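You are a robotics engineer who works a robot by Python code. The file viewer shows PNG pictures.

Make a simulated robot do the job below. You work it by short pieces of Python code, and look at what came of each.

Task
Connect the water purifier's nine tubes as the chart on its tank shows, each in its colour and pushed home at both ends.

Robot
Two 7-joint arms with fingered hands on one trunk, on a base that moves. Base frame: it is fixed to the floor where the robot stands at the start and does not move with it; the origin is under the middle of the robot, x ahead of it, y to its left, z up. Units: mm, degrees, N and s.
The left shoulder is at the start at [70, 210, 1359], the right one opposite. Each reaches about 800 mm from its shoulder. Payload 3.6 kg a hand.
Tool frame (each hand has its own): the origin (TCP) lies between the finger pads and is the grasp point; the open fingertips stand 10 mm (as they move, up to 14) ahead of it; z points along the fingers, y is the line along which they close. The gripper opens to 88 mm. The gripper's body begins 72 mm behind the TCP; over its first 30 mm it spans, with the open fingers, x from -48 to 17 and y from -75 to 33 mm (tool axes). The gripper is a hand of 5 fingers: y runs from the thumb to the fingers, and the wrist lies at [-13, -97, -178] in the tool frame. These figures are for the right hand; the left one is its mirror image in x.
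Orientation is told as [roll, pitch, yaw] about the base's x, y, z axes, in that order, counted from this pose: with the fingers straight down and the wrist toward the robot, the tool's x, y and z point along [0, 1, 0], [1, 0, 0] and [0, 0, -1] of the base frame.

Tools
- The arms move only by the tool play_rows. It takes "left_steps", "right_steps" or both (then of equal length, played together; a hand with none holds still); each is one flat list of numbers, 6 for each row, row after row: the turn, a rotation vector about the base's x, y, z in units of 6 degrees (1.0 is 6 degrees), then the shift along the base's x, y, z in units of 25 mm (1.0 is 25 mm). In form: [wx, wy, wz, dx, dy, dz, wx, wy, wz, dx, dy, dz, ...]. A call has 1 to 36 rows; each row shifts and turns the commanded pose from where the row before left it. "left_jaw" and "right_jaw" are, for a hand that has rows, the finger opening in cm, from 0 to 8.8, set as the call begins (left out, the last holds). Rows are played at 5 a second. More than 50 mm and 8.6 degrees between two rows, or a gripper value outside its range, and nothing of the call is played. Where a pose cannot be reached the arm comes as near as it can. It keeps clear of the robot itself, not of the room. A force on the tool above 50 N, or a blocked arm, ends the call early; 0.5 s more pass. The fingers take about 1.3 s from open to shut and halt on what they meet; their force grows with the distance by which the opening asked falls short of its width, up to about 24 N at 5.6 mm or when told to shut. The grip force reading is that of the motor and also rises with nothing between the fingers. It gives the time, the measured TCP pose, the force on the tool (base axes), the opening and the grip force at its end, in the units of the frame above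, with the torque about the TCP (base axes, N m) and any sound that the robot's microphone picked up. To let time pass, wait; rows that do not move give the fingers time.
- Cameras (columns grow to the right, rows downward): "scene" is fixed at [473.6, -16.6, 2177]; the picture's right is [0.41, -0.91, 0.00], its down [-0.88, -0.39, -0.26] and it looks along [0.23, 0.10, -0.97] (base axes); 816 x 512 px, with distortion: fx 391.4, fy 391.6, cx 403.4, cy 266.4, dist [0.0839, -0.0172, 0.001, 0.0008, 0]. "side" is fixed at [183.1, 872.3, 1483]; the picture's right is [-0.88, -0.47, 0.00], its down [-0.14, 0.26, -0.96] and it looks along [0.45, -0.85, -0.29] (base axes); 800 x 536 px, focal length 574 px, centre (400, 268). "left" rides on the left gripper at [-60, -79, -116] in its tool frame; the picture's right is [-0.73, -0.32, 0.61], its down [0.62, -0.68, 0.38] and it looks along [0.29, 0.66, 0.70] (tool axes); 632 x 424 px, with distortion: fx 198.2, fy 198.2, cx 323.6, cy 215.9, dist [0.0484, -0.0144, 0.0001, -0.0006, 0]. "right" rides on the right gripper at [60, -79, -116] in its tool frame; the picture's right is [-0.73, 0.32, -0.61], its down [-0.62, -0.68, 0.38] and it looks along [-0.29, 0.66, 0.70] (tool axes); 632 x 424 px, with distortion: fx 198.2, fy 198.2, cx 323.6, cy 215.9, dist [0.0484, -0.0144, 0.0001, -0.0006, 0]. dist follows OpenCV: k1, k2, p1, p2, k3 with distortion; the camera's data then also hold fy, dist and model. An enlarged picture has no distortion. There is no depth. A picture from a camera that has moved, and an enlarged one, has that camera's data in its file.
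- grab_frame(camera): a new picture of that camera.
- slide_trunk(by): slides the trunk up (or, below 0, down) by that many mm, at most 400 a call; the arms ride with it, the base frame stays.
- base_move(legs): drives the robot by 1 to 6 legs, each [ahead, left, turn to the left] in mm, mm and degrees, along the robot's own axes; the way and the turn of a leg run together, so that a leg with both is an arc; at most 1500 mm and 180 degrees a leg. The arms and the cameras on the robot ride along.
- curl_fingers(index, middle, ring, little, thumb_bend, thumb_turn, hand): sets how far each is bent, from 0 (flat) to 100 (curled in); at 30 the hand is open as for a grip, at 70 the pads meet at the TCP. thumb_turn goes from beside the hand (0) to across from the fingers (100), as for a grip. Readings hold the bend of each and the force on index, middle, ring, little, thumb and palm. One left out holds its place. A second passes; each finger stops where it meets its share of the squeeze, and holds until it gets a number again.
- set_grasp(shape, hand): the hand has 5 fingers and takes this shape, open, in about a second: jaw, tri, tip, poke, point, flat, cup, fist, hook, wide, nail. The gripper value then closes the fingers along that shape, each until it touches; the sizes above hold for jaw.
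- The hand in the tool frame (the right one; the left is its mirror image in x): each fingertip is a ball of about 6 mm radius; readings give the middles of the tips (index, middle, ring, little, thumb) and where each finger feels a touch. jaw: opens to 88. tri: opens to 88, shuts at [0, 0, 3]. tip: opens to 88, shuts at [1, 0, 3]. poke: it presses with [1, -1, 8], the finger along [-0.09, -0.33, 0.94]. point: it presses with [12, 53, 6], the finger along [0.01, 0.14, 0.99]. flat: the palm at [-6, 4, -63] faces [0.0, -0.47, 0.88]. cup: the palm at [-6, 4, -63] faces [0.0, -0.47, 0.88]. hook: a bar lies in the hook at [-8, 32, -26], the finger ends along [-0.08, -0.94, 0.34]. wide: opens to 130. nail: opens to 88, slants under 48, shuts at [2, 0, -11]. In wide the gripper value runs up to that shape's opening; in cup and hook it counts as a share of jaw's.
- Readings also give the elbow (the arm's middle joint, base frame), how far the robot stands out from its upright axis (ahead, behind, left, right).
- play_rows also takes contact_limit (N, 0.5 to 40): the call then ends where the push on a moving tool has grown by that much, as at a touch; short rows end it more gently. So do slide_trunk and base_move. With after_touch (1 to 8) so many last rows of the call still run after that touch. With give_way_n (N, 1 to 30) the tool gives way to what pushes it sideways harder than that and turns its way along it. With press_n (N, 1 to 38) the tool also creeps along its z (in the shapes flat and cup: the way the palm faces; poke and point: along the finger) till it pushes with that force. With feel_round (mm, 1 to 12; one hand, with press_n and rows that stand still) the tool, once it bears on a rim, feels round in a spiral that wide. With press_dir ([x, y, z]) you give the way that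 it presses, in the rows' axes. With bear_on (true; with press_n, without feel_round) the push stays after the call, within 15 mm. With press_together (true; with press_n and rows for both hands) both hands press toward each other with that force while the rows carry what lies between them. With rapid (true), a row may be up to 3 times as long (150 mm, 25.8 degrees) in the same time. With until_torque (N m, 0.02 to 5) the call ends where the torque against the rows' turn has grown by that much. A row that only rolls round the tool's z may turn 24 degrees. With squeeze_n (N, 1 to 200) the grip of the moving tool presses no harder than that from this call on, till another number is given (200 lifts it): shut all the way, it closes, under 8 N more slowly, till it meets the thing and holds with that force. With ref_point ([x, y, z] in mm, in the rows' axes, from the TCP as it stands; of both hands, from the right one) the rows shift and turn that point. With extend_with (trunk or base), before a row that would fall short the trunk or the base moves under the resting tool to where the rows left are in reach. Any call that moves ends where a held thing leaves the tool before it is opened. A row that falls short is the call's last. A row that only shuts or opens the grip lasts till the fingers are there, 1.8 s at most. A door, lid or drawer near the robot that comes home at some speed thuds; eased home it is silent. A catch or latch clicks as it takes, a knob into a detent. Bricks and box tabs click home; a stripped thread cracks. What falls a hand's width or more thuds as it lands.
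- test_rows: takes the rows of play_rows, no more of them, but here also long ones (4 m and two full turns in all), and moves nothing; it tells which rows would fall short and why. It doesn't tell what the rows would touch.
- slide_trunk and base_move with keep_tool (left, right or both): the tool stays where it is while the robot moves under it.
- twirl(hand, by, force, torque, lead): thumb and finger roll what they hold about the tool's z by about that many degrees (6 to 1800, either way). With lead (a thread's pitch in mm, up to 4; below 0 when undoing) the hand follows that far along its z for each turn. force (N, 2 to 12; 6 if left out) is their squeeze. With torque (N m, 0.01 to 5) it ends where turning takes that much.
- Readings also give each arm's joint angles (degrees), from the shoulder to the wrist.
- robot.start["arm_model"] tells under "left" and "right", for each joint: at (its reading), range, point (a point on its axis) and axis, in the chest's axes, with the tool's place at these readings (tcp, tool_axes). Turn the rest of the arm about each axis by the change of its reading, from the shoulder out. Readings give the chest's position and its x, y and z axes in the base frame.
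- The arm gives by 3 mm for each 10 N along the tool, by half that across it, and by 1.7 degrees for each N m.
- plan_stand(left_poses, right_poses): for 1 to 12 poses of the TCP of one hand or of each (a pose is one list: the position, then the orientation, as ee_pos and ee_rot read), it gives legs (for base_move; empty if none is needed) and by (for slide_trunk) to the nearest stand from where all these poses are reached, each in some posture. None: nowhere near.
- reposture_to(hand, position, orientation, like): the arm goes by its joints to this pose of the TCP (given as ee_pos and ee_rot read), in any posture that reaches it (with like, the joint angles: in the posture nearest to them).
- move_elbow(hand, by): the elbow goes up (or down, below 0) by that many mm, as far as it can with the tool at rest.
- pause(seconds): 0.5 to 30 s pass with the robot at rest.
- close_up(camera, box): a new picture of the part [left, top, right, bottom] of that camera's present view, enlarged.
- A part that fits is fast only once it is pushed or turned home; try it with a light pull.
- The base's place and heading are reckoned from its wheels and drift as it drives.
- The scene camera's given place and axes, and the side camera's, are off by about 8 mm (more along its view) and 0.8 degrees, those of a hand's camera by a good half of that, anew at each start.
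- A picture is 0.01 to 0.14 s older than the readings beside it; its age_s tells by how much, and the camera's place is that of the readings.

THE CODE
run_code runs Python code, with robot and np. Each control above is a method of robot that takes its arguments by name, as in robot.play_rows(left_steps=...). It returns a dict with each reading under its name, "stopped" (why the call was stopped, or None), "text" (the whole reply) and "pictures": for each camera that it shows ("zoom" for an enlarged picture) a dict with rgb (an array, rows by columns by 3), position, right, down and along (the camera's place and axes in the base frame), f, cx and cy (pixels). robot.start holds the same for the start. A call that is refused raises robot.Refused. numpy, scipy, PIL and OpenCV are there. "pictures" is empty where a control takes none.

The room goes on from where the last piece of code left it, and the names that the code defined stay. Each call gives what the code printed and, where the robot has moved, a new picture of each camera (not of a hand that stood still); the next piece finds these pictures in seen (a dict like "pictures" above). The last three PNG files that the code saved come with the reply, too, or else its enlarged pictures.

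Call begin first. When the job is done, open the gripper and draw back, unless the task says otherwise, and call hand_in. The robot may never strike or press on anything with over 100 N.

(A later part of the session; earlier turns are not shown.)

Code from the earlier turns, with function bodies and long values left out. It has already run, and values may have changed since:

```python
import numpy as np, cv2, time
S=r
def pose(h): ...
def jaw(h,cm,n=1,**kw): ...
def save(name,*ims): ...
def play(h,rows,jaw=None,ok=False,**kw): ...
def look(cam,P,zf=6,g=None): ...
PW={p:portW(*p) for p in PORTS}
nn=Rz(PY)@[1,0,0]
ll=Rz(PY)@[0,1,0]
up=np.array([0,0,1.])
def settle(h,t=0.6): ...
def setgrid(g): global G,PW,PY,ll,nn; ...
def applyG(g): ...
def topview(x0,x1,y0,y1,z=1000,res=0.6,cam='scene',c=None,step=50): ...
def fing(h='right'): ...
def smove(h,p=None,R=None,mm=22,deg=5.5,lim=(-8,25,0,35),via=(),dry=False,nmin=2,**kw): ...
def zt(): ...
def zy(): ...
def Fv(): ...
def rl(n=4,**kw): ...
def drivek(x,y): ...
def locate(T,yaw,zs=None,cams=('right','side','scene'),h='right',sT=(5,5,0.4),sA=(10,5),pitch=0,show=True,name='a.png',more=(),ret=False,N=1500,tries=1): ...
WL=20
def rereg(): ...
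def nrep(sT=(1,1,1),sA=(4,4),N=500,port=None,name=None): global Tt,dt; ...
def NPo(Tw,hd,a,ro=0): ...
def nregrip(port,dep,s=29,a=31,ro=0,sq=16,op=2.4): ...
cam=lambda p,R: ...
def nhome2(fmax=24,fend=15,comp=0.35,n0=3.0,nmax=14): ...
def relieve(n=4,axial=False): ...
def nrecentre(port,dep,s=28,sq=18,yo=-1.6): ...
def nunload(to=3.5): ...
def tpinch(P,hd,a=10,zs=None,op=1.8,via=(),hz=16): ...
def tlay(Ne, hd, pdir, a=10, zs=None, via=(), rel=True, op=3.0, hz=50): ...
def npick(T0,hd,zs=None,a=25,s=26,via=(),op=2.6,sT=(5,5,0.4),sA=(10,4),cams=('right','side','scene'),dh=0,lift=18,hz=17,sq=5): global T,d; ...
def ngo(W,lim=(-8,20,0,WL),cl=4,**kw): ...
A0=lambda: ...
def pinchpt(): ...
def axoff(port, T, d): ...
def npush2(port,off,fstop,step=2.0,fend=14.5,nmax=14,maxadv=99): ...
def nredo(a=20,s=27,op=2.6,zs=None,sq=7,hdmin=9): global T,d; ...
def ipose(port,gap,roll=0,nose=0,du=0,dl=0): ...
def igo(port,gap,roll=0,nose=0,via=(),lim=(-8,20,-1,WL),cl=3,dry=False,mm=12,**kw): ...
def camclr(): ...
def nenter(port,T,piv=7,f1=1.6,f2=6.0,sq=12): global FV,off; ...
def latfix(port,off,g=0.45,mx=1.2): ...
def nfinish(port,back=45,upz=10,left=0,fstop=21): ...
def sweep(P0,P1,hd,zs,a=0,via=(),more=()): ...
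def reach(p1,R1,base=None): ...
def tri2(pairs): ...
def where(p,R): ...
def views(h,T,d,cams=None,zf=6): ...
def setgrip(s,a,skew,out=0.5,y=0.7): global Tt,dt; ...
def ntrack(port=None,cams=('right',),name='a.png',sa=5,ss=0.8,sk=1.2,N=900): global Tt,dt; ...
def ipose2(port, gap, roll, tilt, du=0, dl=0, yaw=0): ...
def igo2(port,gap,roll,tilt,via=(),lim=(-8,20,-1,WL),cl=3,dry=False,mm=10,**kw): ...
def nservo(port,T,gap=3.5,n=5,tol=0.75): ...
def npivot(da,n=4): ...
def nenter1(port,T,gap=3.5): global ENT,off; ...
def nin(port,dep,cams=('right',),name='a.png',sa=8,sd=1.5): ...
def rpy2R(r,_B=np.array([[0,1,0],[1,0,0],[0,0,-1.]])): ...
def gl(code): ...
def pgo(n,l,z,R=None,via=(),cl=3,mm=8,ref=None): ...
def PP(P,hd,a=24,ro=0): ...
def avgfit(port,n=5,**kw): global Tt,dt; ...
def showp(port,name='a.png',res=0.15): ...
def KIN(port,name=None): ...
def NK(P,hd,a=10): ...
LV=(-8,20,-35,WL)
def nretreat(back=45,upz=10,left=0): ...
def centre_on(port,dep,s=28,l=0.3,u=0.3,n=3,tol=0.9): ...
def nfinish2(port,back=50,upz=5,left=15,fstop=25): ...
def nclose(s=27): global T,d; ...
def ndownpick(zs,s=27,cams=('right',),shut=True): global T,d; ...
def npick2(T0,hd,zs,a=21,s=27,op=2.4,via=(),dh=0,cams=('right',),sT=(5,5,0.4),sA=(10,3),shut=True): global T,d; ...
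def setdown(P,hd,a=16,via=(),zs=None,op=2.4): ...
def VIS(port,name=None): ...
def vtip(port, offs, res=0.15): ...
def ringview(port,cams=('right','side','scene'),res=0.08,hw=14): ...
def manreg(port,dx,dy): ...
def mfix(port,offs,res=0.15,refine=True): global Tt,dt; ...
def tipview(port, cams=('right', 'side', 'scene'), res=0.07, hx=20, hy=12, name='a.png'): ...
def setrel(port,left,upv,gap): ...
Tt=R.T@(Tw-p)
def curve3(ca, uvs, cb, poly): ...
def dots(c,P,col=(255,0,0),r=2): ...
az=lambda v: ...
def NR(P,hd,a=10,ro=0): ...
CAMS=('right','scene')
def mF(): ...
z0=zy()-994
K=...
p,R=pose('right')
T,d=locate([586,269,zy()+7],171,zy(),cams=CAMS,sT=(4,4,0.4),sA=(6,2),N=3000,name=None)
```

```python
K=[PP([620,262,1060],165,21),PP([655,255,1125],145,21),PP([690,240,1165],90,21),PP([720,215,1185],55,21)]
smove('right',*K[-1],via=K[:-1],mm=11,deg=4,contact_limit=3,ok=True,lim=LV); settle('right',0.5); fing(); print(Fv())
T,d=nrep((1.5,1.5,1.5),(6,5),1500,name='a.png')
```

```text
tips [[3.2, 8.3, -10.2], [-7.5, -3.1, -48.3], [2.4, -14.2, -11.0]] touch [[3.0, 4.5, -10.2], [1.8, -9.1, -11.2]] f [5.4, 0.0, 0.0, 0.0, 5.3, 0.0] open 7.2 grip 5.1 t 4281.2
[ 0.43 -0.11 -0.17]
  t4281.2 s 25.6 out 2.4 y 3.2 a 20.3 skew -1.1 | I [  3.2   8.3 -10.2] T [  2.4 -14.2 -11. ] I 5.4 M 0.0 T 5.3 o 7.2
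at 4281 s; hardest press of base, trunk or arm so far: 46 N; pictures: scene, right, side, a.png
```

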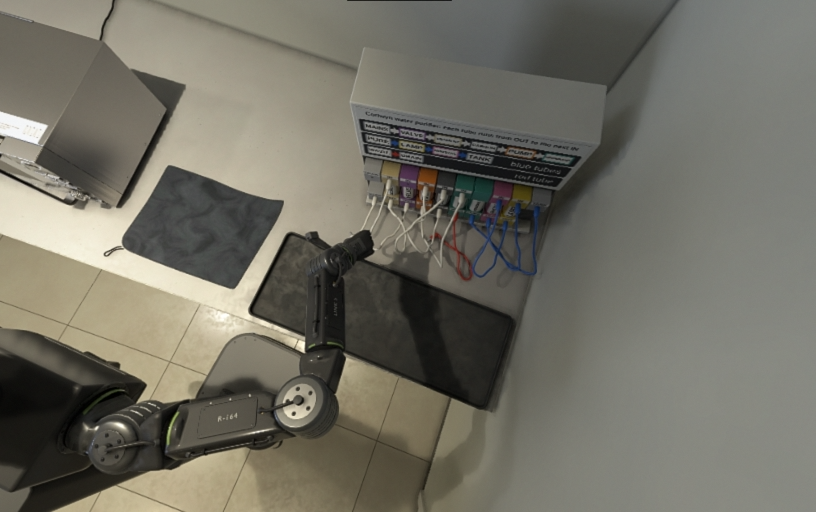

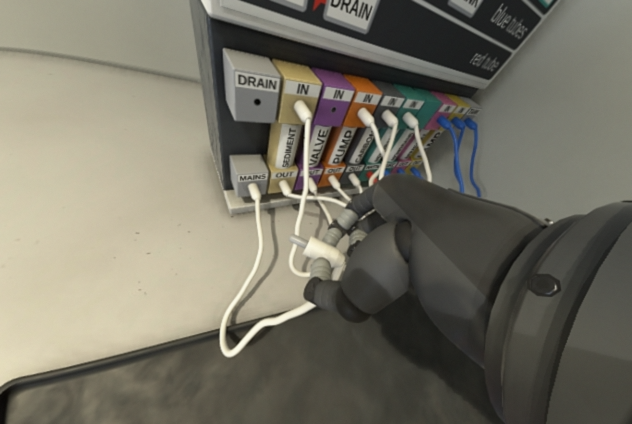

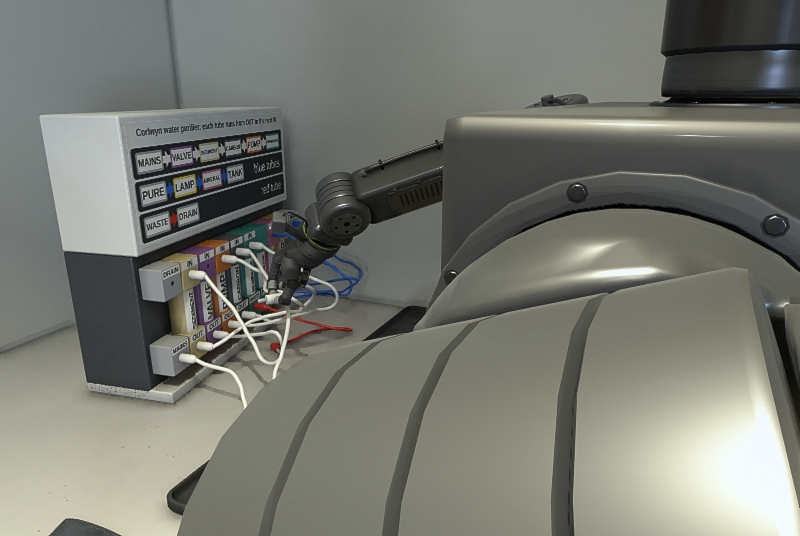

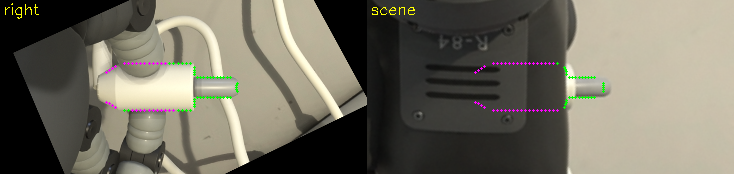

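```python
port=('T',2)
drivek(224,470); rereg()
for ro in (0,8): print(reach(*ipose2(port,3,ro,21)),reach(*ipose2(port,-13,ro,25)),where(*ipose2(port,-13,ro,25)))
igo2(port,36,4,22,via=[PP([775,170,1205],25,21),PP([820,135,1200],14,21)],lim=(-8,20,-1,WL)); fing(); print(Fv())
rl(); T,d=nrep((1.5,1.5,1.5),(6,5),1500,name='a.png',port=port)
```

```text
base [223.1, 477.6, -1.1]
right t 4284.9 p [721.2, 216.5, 1174.6] rot [20.9, -0.1, -34.8] F [-0.9, 0.0, -0.5] M [-0.02, -0.02, 0.01] open 7.4 grip 5.7 
   q [103.2, 66.6, -118.6, 126.4, 40.6, -63.1, 116.9] elbow [424.5, -15.3, 1419.6]
reloc [('T0', 0.99), ('T2', 0.97)] change [-2.23 -1.34  1.77 -0.16] rms 0.00
reloc [('T2', 0.96)] change [-0.01 -0.01 -0.01 -0.  ] rms 0.00
mg 15 q [106, 30, -132, 71, 70, -66, 135] E [553, 118, 1458] mg 16 q [103, 31, -127, 69, 65, -65, 137] E [556, 118, 1444] cam clr -12 col 0.28 up 259 | wrist clr 44 col 0.02 up 275 | base clr 28 col 0.87 up 223 | thumb clr 15 col 1.31 up 165
mg 17 q [106, 33, -130, 69, 77, -63, 130] E [548, 108, 1457] mg 19 q [102, 33, -125, 67, 72, -62, 132] E [551, 109, 1443] cam clr -12 col 0.65 up 269 | wrist clr 44 col 0.45 up 288 | base clr 28 col 1.14 up 230 | thumb clr 15 col 1.41 up 169
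   cam clr 30 col 0.46 up 265 | wrist clr 85 col 0.24 up 288 | base clr 72 col 1.01 up 231 | thumb clr 62 col 1.36 up 169
  tips [[3.1, 8.6, -10.4], [-7.5, -3.1, -48.3], [1.5, -13.9, -11.9]] touch [[2.9, 5.6, -10.2], [2.6, -7.9, -11.3]] f [5.6, 0.1, 0.1, 0.0, 5.5, 0.0] open 8.2 grip 5.0 t 4293.2
[-0.4   0.01 -0.43]
reloc [('T0', 0.98), ('T2', 0.97)] change [-0.56  1.55 -1.49 -0.06] rms 0.04
  t4293.2 s 31.0 out -0.2 y 3.1 a 31.0 skew 5.7 | I [  3.1   8.6 -10.4] T [  1.5 -13.9 -11.9] I 5.6 M 0.1 T 5.5 o 8.2
     gap 32.9 left -4.02 up -3.63 nose left -6.1 up -9.4
at 4293 s; hardest press of base, trunk or arm so far: 46 N; pictures: scene, right, left, side, a.png
```

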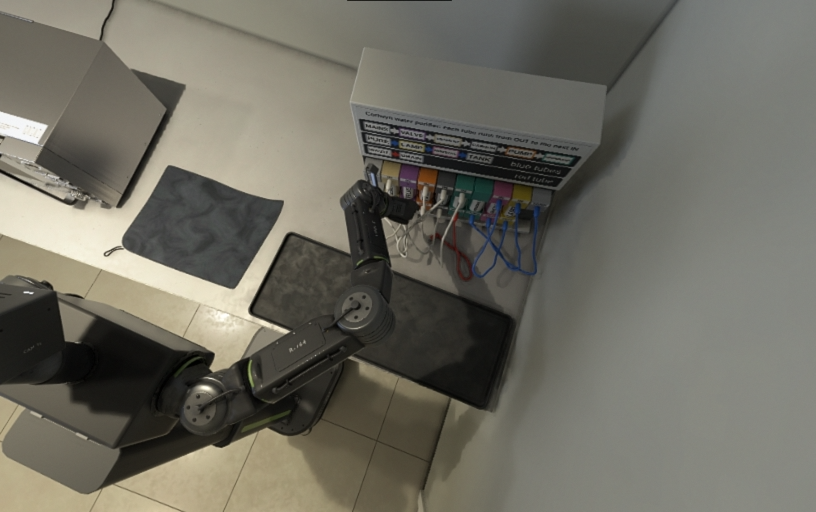

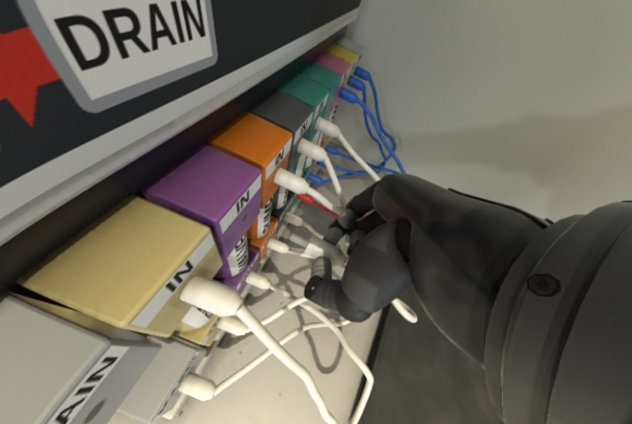

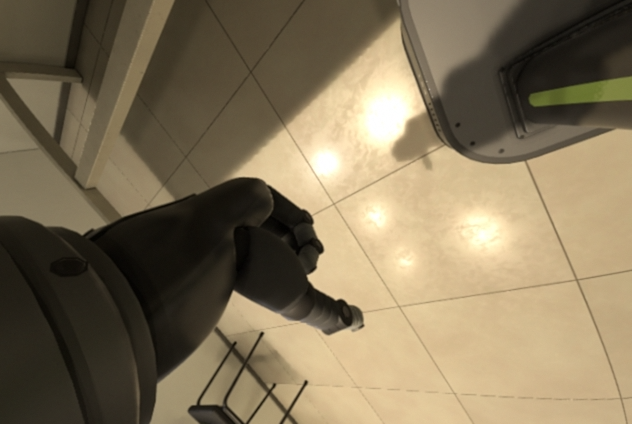

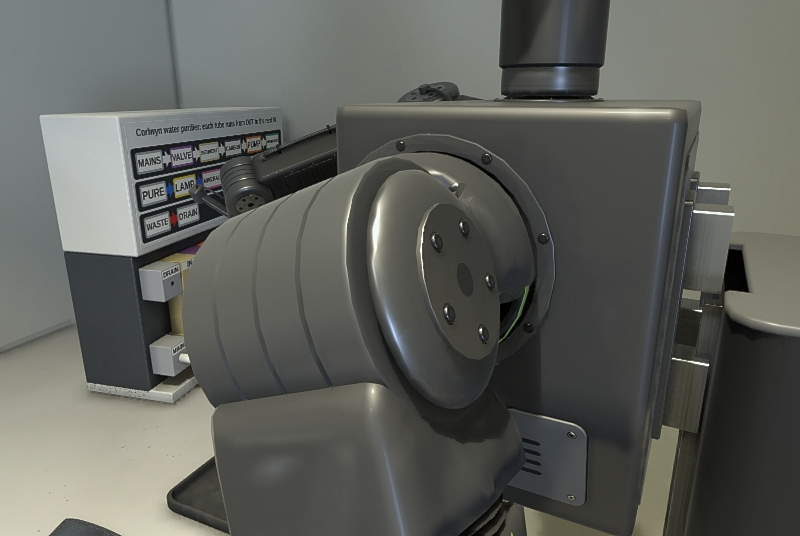

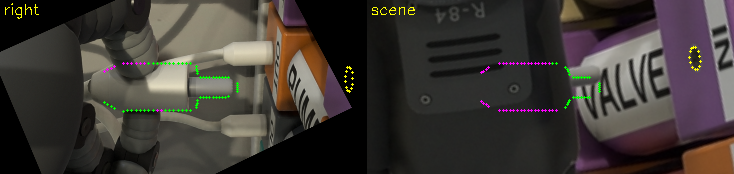

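```python
setgrip(27,1.5,1.0,21,-1)
T,d=showp(port,res=0.12)
```

```text
at 4293 s; hardest press of base, trunk or arm so far: 46 N; pictures: a.png
```

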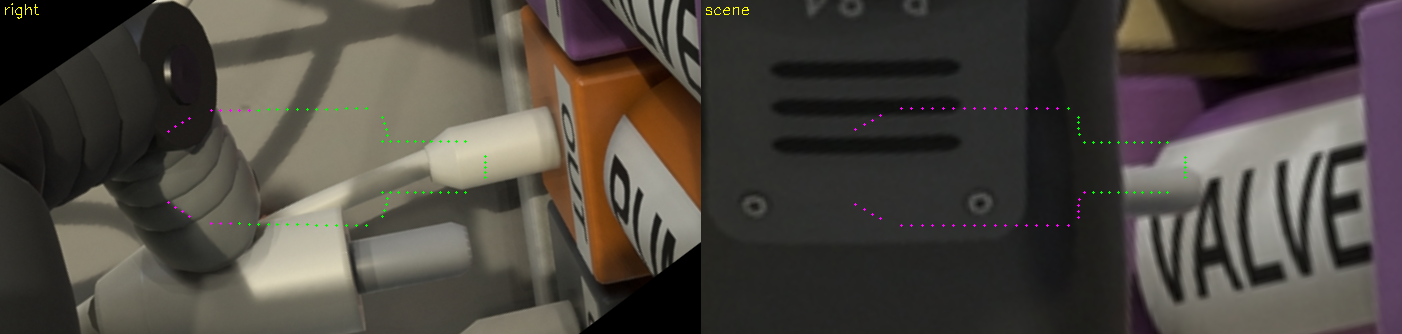

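```python
setgrip(26,21,-1,1.0,1.0)
T,d=showp(port,res=0.12,name='b.png')
T,d=mfix(port,{'right':(0,0),'scene':(0,0)})
T,d=showp(port,res=0.12)
```

```text
Tt [26.6  -2.76 -2.17] a 15.6 skew -2.9 | gap 37.0 left 1.97 up 2.22 nose left 1.4 up 6.5
at 4293 s; hardest press of base, trunk or arm so far: 46 N; pictures: b.png, a.png
```

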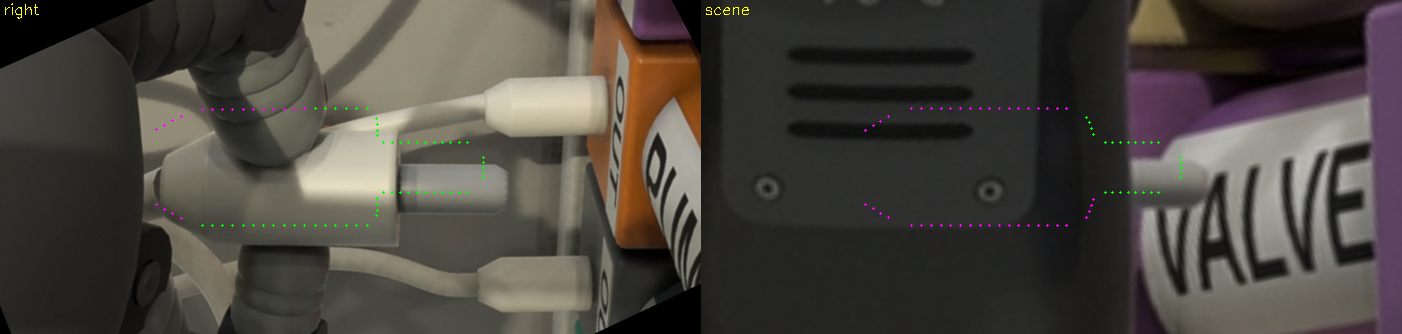

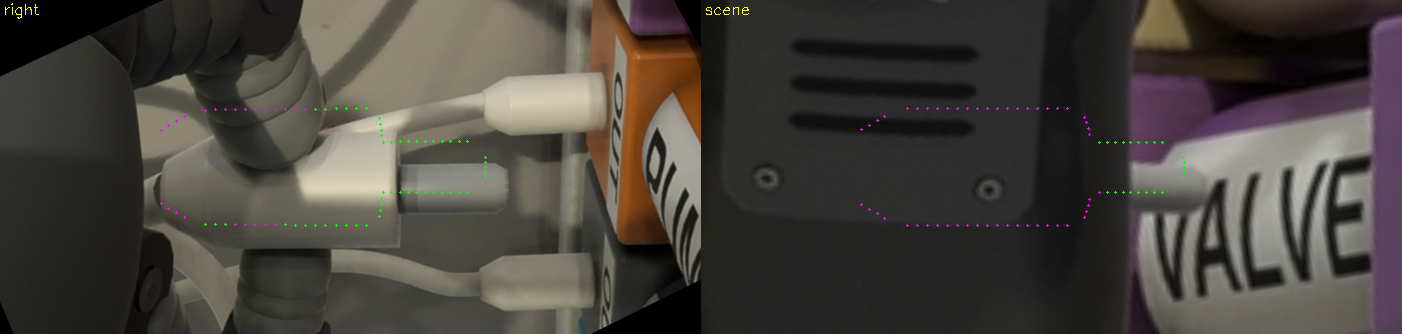

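```python
setgrip(26,21,-1,1.0,1.0)
T,d=mfix(port,{'right':(22,22),'scene':(22,17)},res=0.12)
T,d=showp(port,res=0.12)
```

```text
Tt [29.56  0.16 -1.05] a 24.5 skew 2.0 | gap 33.9 left -1.01 up 2.08 nose left -2.9 up -2.8
at 4293 s; hardest press of base, trunk or arm so far: 46 N; pictures: a.png
```

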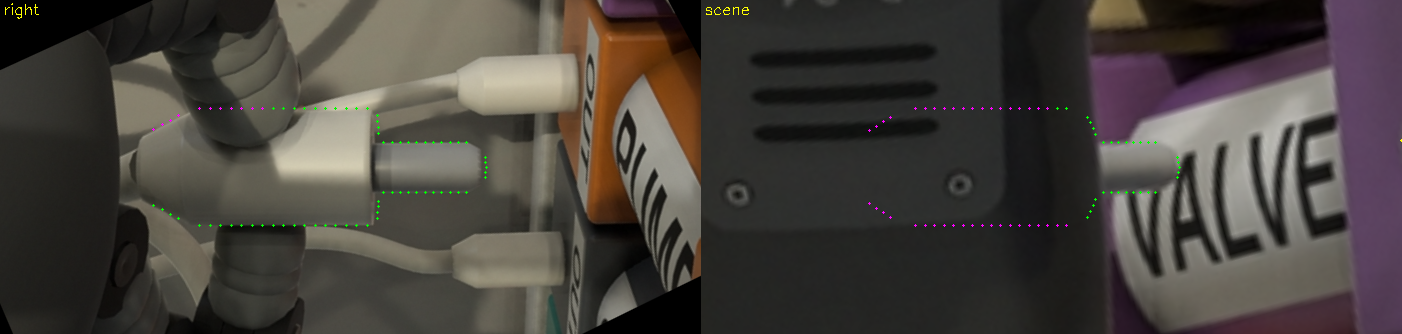

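```python
a_,k_=np.radians([22.5,0.8]); dt=np.array([np.cos(a_)*np.cos(k_),np.sin(k_),np.sin(a_)*np.cos(k_)])
igo2(port,9,4,22,lim=(-8,20,-1,WL),mm=6); T,d=KIN(port); print(Fv(),S['right_finger forces']); tipview(port,cams=CAMS)
```

```text
cam clr 8 col 0.46 up 262 | wrist clr 64 col 0.30 up 284 | base clr 50 col 1.05 up 228 | thumb clr 39 col 1.38 up 166
  kin gap 8.1 left -1.94 up 1.57 I 5.6 M 0.0 T 5.6 o 8.2
[0.35 0.04 0.04] [5.6, 0.0, 0.1, 0.0, 5.6, 0.1]
  right: 1 mm left -> (0.7, -13.0) px, 1 mm up -> (1.5, 7.2) px, 1 mm in -> (14.1, 0.0) px
  scene: 1 mm left -> (-0.6, -14.2) px, 1 mm up -> (6.2, -1.2) px, 1 mm in -> (12.8, 0.0) px
at 4296 s; hardest press of base, trunk or arm so far: 46 N; pictures: scene, right, side, a.png
```

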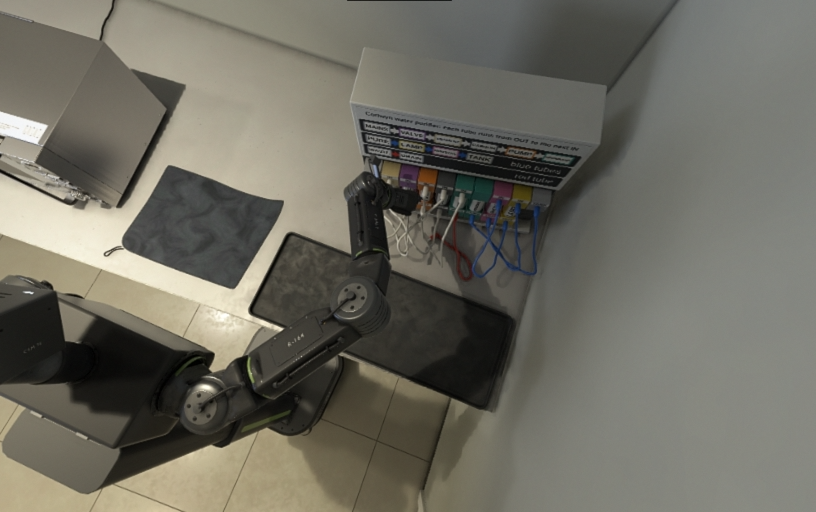

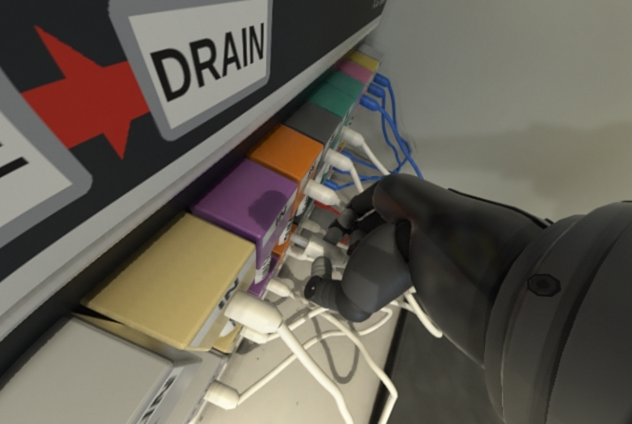

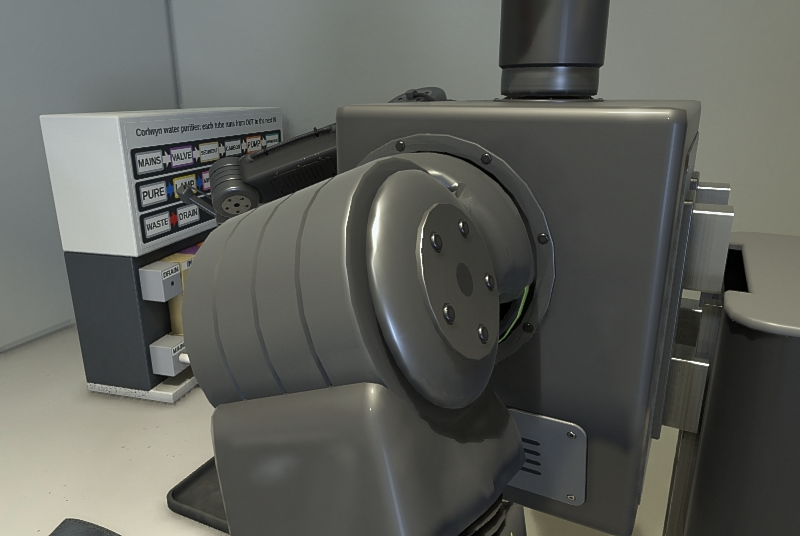

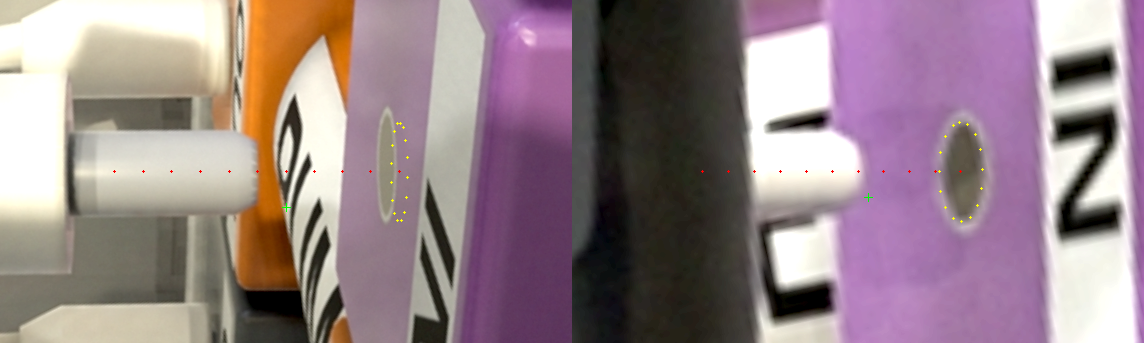

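```python
def settip(port,left,upv,gap):
    global Tt
    p,R=pose('right'); Tt=R.T@(PW[port]+ll*left+up*upv-nn*gap-p)
applyG(np.r_[G[:3]-0.8*nn+0.2*ll,G[3],50,130]); settip(port,0,1.2,9.5); print(Tt); TRACK=KIN
T,d=KIN(port); T,d=nservo(port,T,3.4); print(Fv(),S['right_finger forces']); tipview(port,cams=CAMS)
```

```text
[27.3  -1.97 -1.4 ]
  kin gap 9.5 left -0.00 up 1.20 I 5.6 M 0.0 T 5.6 o 8.2
  kin gap 5.4 left 1.41 up 0.80 I 5.5 M 0.1 T 5.6 o 8.2
  kin gap 2.9 left -1.35 up -0.50 I 5.5 M 0.0 T 5.7 o 8.2
  kin gap 2.9 left -1.15 up -0.50 I 5.6 M 0.0 T 5.5 o 8.2
  kin gap 3.4 left 1.72 up -0.40 I 5.6 M 0.1 T 5.5 o 8.2
  kin gap 2.1 left 0.53 up 0.60 I 5.6 M 0.0 T 5.4 o 8.2
[-0.27  0.02  0.12] [5.6, 0.0, 0.0, 0.0, 5.4, 0.0]
  right: 1 mm left -> (0.3, -13.1) px, 1 mm up -> (0.6, 7.1) px, 1 mm in -> (14.2, 0.0) px
  scene: 1 mm left -> (-0.6, -14.2) px, 1 mm up -> (6.2, -1.2) px, 1 mm in -> (12.8, 0.0) px
at 4302 s; hardest press of base, trunk or arm so far: 46 N; pictures: scene, right, side, a.png
```

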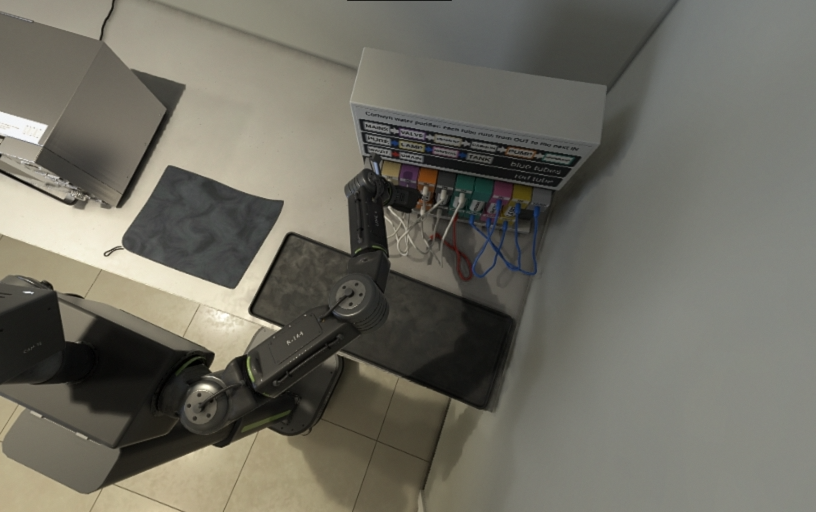

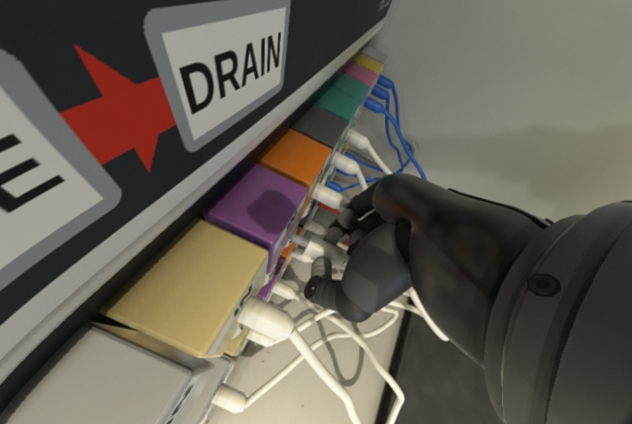

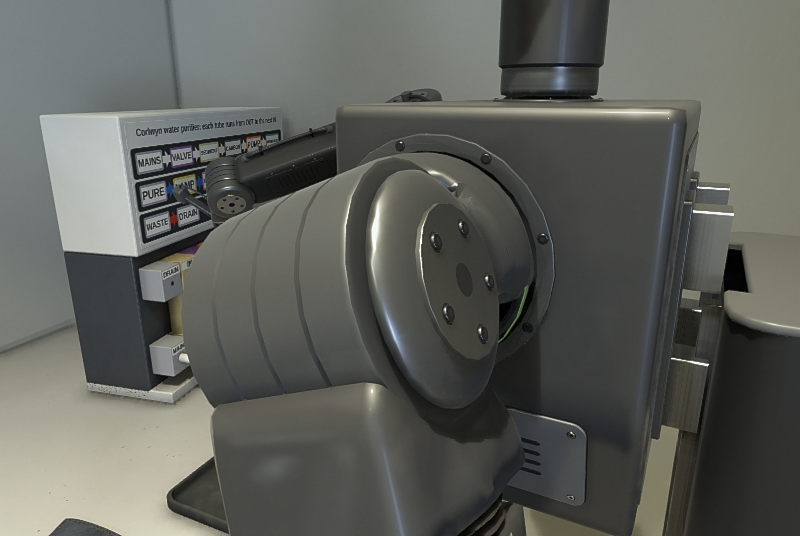

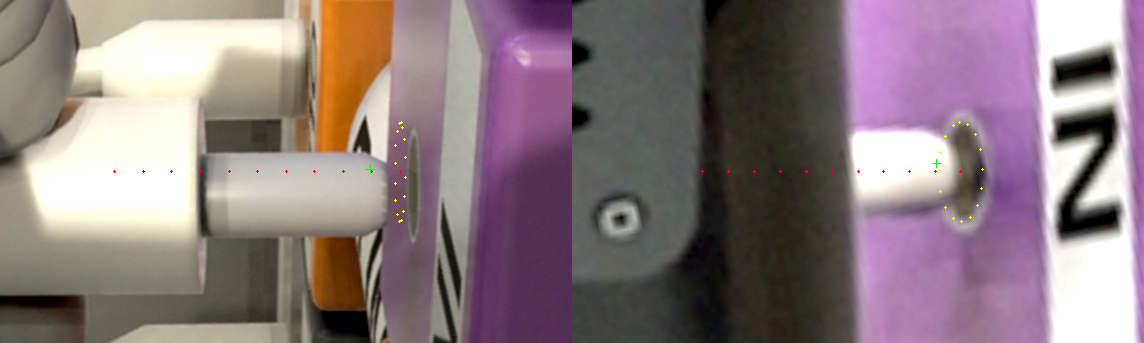

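```python
settip(port,0,1.4,2.0)
play('right',[[0,0,0,0,0,-1.2/25]]+[[0]*6]*3)
T,d=KIN(port); O=pinchpt()-PW[port]; e=T-PW[port]; off=np.array([O@ll-e@ll,O[2]-e[2]]); print(off)
for k in range(4):
    play('right',[[0,0,0,*(nn*1.6/25)]]+[[0]*6]*3,ok=True); F=Fv(); T,d=KIN(port); print(F)
    if -F[0]>2.3: break
tipview(port,cams=CAMS)
```

```text
kin gap 2.8 left -0.64 up 0.00 I 5.6 M 0.1 T 5.6 o 8.2
[ 1.   -1.12]
  kin gap 1.8 left -0.35 up -0.10 I 5.3 M 0.0 T 5.3 o 8.2
[-0.08  0.25 -0.47]
  kin gap -0.1 left -0.83 up -0.70 I 5.4 M 0.0 T 5.3 o 8.2
[ 0.49  0.2  -0.02]
  kin gap -0.8 left -0.71 up 0.04 I 5.0 M 0.0 T 5.4 o 8.2
[-0.4   0.19 -0.25]
  kin gap -4.2 left -1.38 up -1.24 I 6.5 M 0.1 T 6.2 o 8.0
[-1.96 -0.06 -0.06]
  right: 1 mm left -> (0.0, -13.1) px, 1 mm up -> (0.1, 7.1) px, 1 mm in -> (14.2, 0.0) px
  scene: 1 mm left -> (-0.6, -14.2) px, 1 mm up -> (6.2, -1.2) px, 1 mm in -> (12.8, 0.0) px
at 4306 s; hardest press of base, trunk or arm so far: 46 N; pictures: scene, right, side, a.png
```

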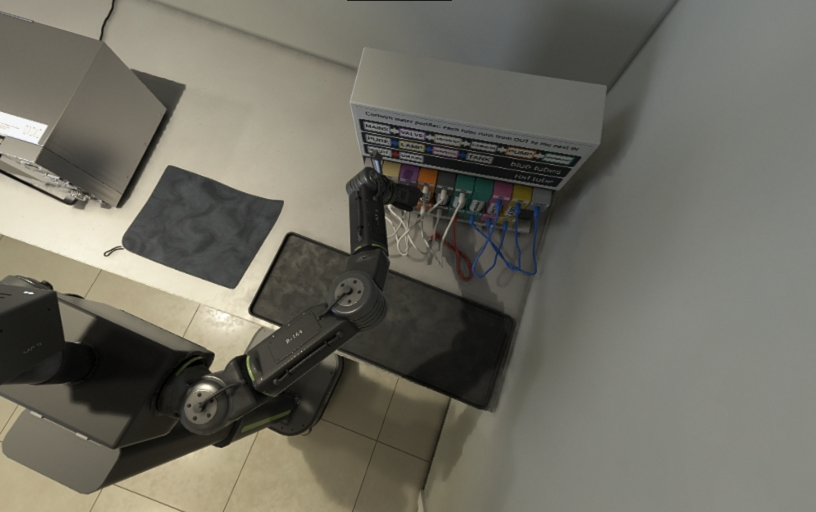

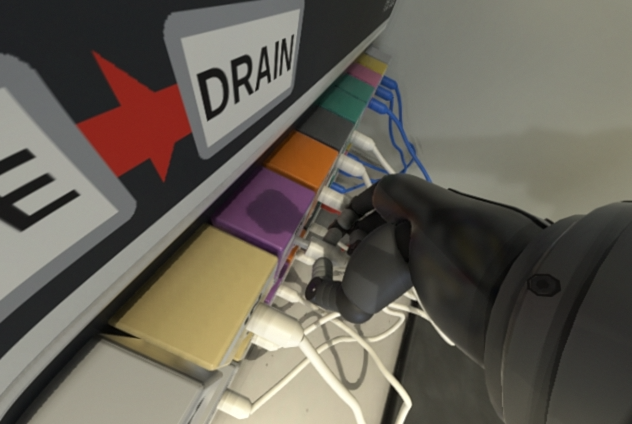

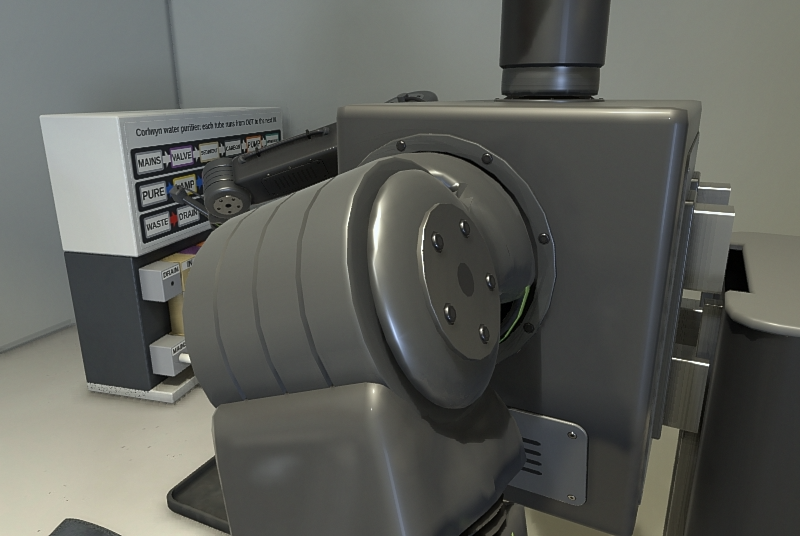

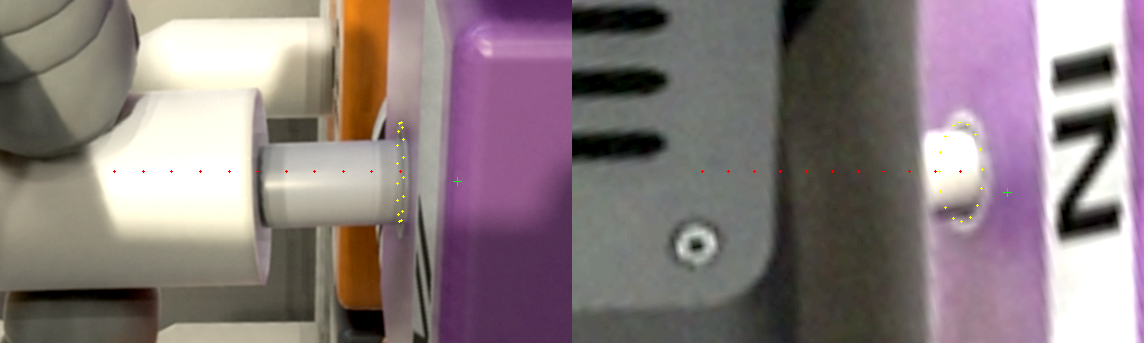

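```python
off=np.array([0.7,-1.2]); npivot(3); res=npush2(port,off,6,step=1.6,maxadv=5)
play('right',[[0]*6]*4,squeeze_n=21); fing(); print(Fv())
T,d=nin(port,6)
```

```text
pivot F [-1.14  0.1  -0.42] I 5.8 M 0.1 T 5.5 o 8.3 [5.8, 0.1, 0.0, 0.0, 5.5, 0.1] tilt 25.0
c1.6 n-21.7 (l-1.5 u-0.1) Fn -2.7 Fl -0.5 Fu -0.9 I 10.7 M 0.1 T 10.8 o 7.8
c3.2 n-23.4 (l-0.7 u1.6) Fn -4.1 Fl -1.1 Fu -0.7 I 11.2 M 0.0 T 10.3 o 7.7
c4.8 n-20.5 (l-2.1 u-0.6) Fn -3.5 Fl -1.2 Fu -1.0 I 11.2 M 0.0 T 10.3 o 7.8
c6.4 n-20.0 (l-2.0 u-0.5) Fn -5.4 Fl -0.9 Fu -0.0 I 11.5 M 0.0 T 10.4 o 7.8
c8.0 n-19.2 (l1.4 u0.8) Fn -6.1 Fl -1.7 Fu -0.5 I 11.9 M 0.1 T 10.1 o 7.8
force [11.9, 0.1, 0.0, 0.0, 10.1, 0.1]
  tips [[2.6, 8.4, -11.0], [-6.9, -2.3, -48.7], [2.5, -10.4, -11.8]] touch [[3.1, 5.6, -11.0], [2.0, -8.4, -11.6]] f [19.8, 0.0, 0.0, 0.0, 18.2, 0.0] open 7.7 grip 21.0 t 4313.6
[-5.89 -1.66 -0.88]
  depth 9.1 nose left 4.8 up 6.0 | pinch n -18.9 l 1.3 u -0.5 | off [3.23 1.46] [-5.89 -1.66 -0.88]
at 4314 s; hardest press of base, trunk or arm so far: 46 N; pictures: scene, right, side, a.png
```

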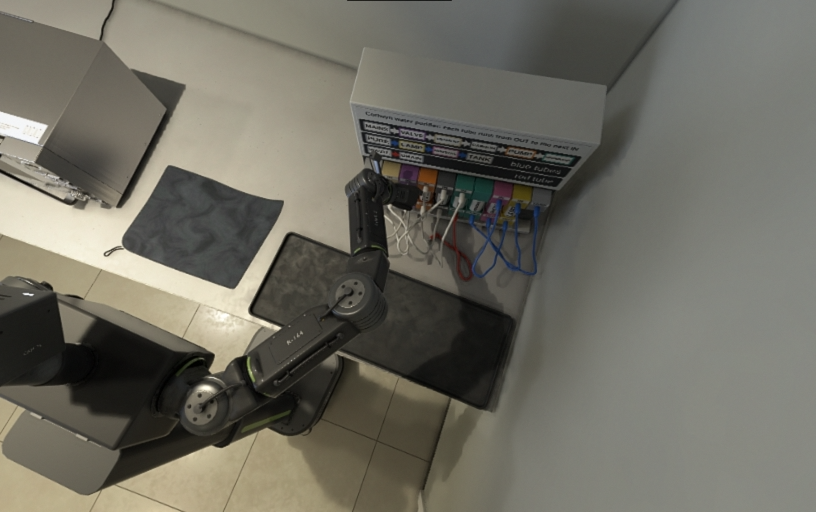

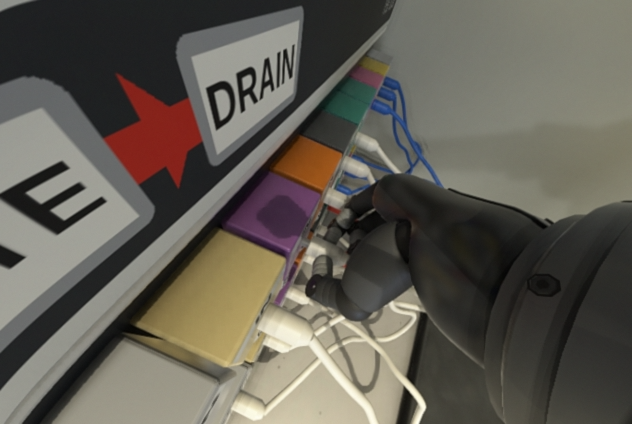

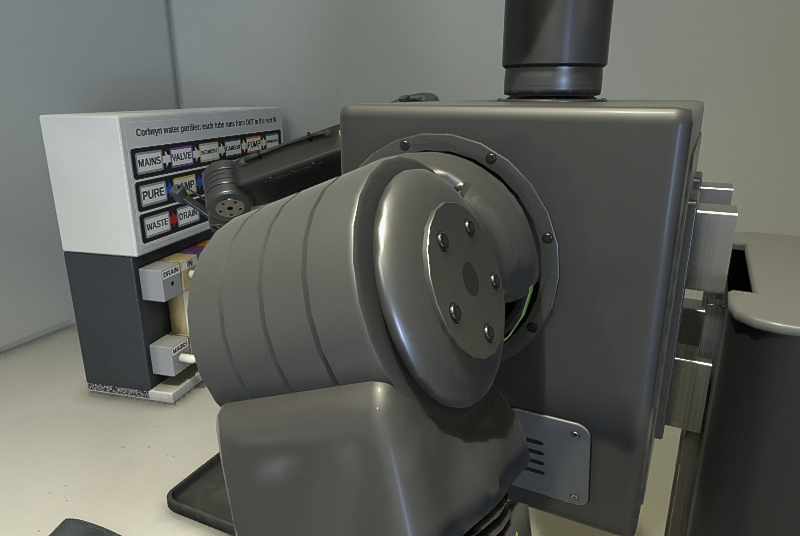

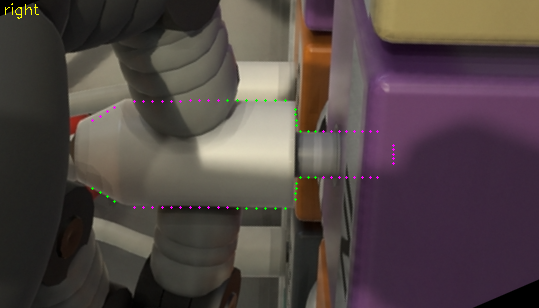

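```python
off=np.array([-0.2,-1.1])
print(nfinish2(port,back=55,upz=20,left=0))
```

```text
>> heard: snap
c2.0 n-17.2 (l-1.2 u0.3) Fn -8.0 Fl -1.3 Fu -0.6 I 19.8 M 0.0 T 19.2 o 7.7
c4.0 n-17.3 (l-0.2 u1.3) Fn -10.5 Fl -0.8 Fu -0.8 I 20.0 M 0.0 T 19.1 o 7.7
c6.0 n-16.0 (l-0.3 u1.0) Fn -13.0 Fl -1.4 Fu -0.2 I 20.1 M 0.0 T 19.9 o 7.7
c8.0 n-11.8 (l0.4 u-0.2) Fn -10.8 Fl -1.3 Fu 0.6 I 20.9 M 0.0 T 20.1 o 7.4 SNAP
c10.0 n-11.2 (l1.7 u0.3) Fn -13.6 Fl -0.5 Fu -0.0 I 20.2 M 0.0 T 20.3 o 7.4
c12.0 n-10.7 (l2.0 u-0.1) Fn -15.9 Fl 1.1 Fu 0.1 I 19.4 M 0.1 T 21.2 o 7.6
home [19.4, 0.1, 0.0, 0.0, 21.2, 0.0]
  unloaded [-2.3  -0.43  3.06]
  tips [[1.6, 15.8, -10.3], [-8.6, -2.5, -40.6], [1.9, -16.0, -12.3]] touch [[-8.3, 0.7, -19.7]] f [0.1, 2.0, 0.0, 0.0, 0.1, 0.0] open 20.0 grip 0.1 t 4323.6
  off target by 3.4 mm 0.1 deg [-0.98 -2.52 -2.13]
reloc [('T0', 0.99)] change [ 1.07 -0.42  0.19  0.  ] rms 0.00
fit T [ 932.78  150.52 1189.87] d [0.98 0.19 0.02] yaw 11.1 pitch 1.2 ['right 38/41/73', 'scene 32/38/71']
('T', 2) depth 12.80
home
at 4328 s; hardest press of base, trunk or arm so far: 46 N; pictures: scene, right, side, b.png, a.png
```

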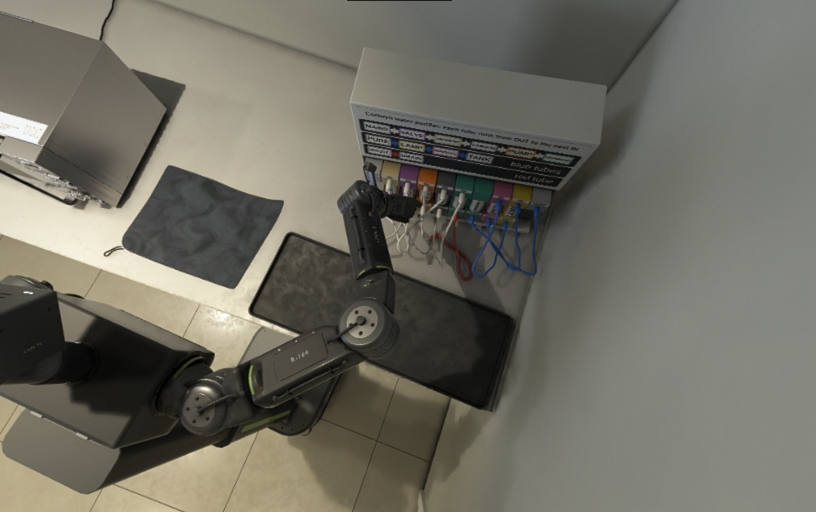

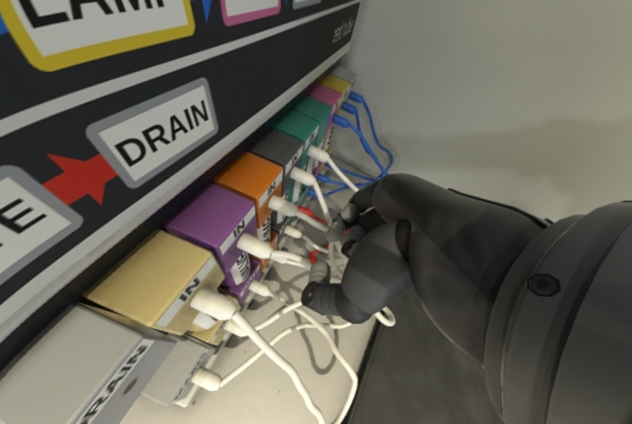

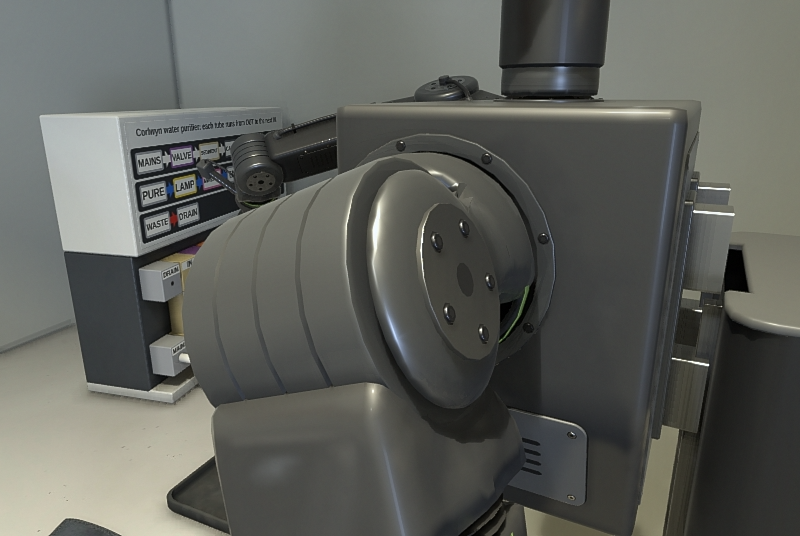

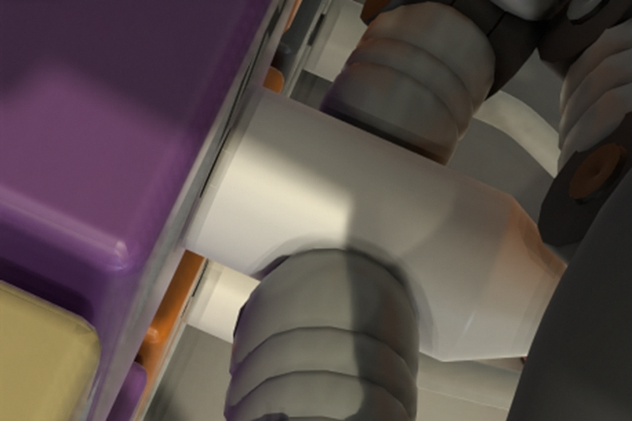

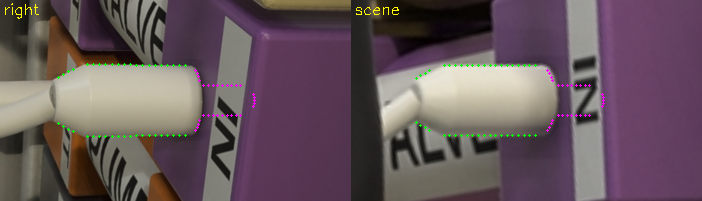

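```python
p,R=pose('right'); smove('right',*NK([660,40,1170],70,12),via=[(p+[-50,-5,20],R),NK([720,100,1220],35,18)],contact_limit=3,ok=True); settle('right',0.5)
drivek(205,340); CAMS=('right','side','scene')
smove('right',*NK([670,-70,1110],75,10),contact_limit=3,ok=True); settle('right',0.5); rereg()
save('a.png',topview(700,1000,-200,330,z=zt()+7,res=0.5))
c1=look('right',[830,-30,1010],2.2); c2=look('side',[840,-20,1040],5); save('b.png',c1,c2)
```

```text
base [200.4, 339.1, -1.0]
right t 4342.6 p [664.0, 45.8, 1159.2] rot [12.2, -0.4, -19.7] F [-0.1, 1.4, 0.0] M [-0.05, -0.05, 0.01] open 20.0 grip 0.1 
   q [107.5, 77.5, -124.1, 129.7, 43.3, -56.6, 91.8] elbow [357.3, -169.2, 1412.0]
reloc: too few holes 0
  rl: no ports in view
at 4349 s; hardest press of base, trunk or arm so far: 46 N; pictures: scene, right, left, side, a.png, b.png
```

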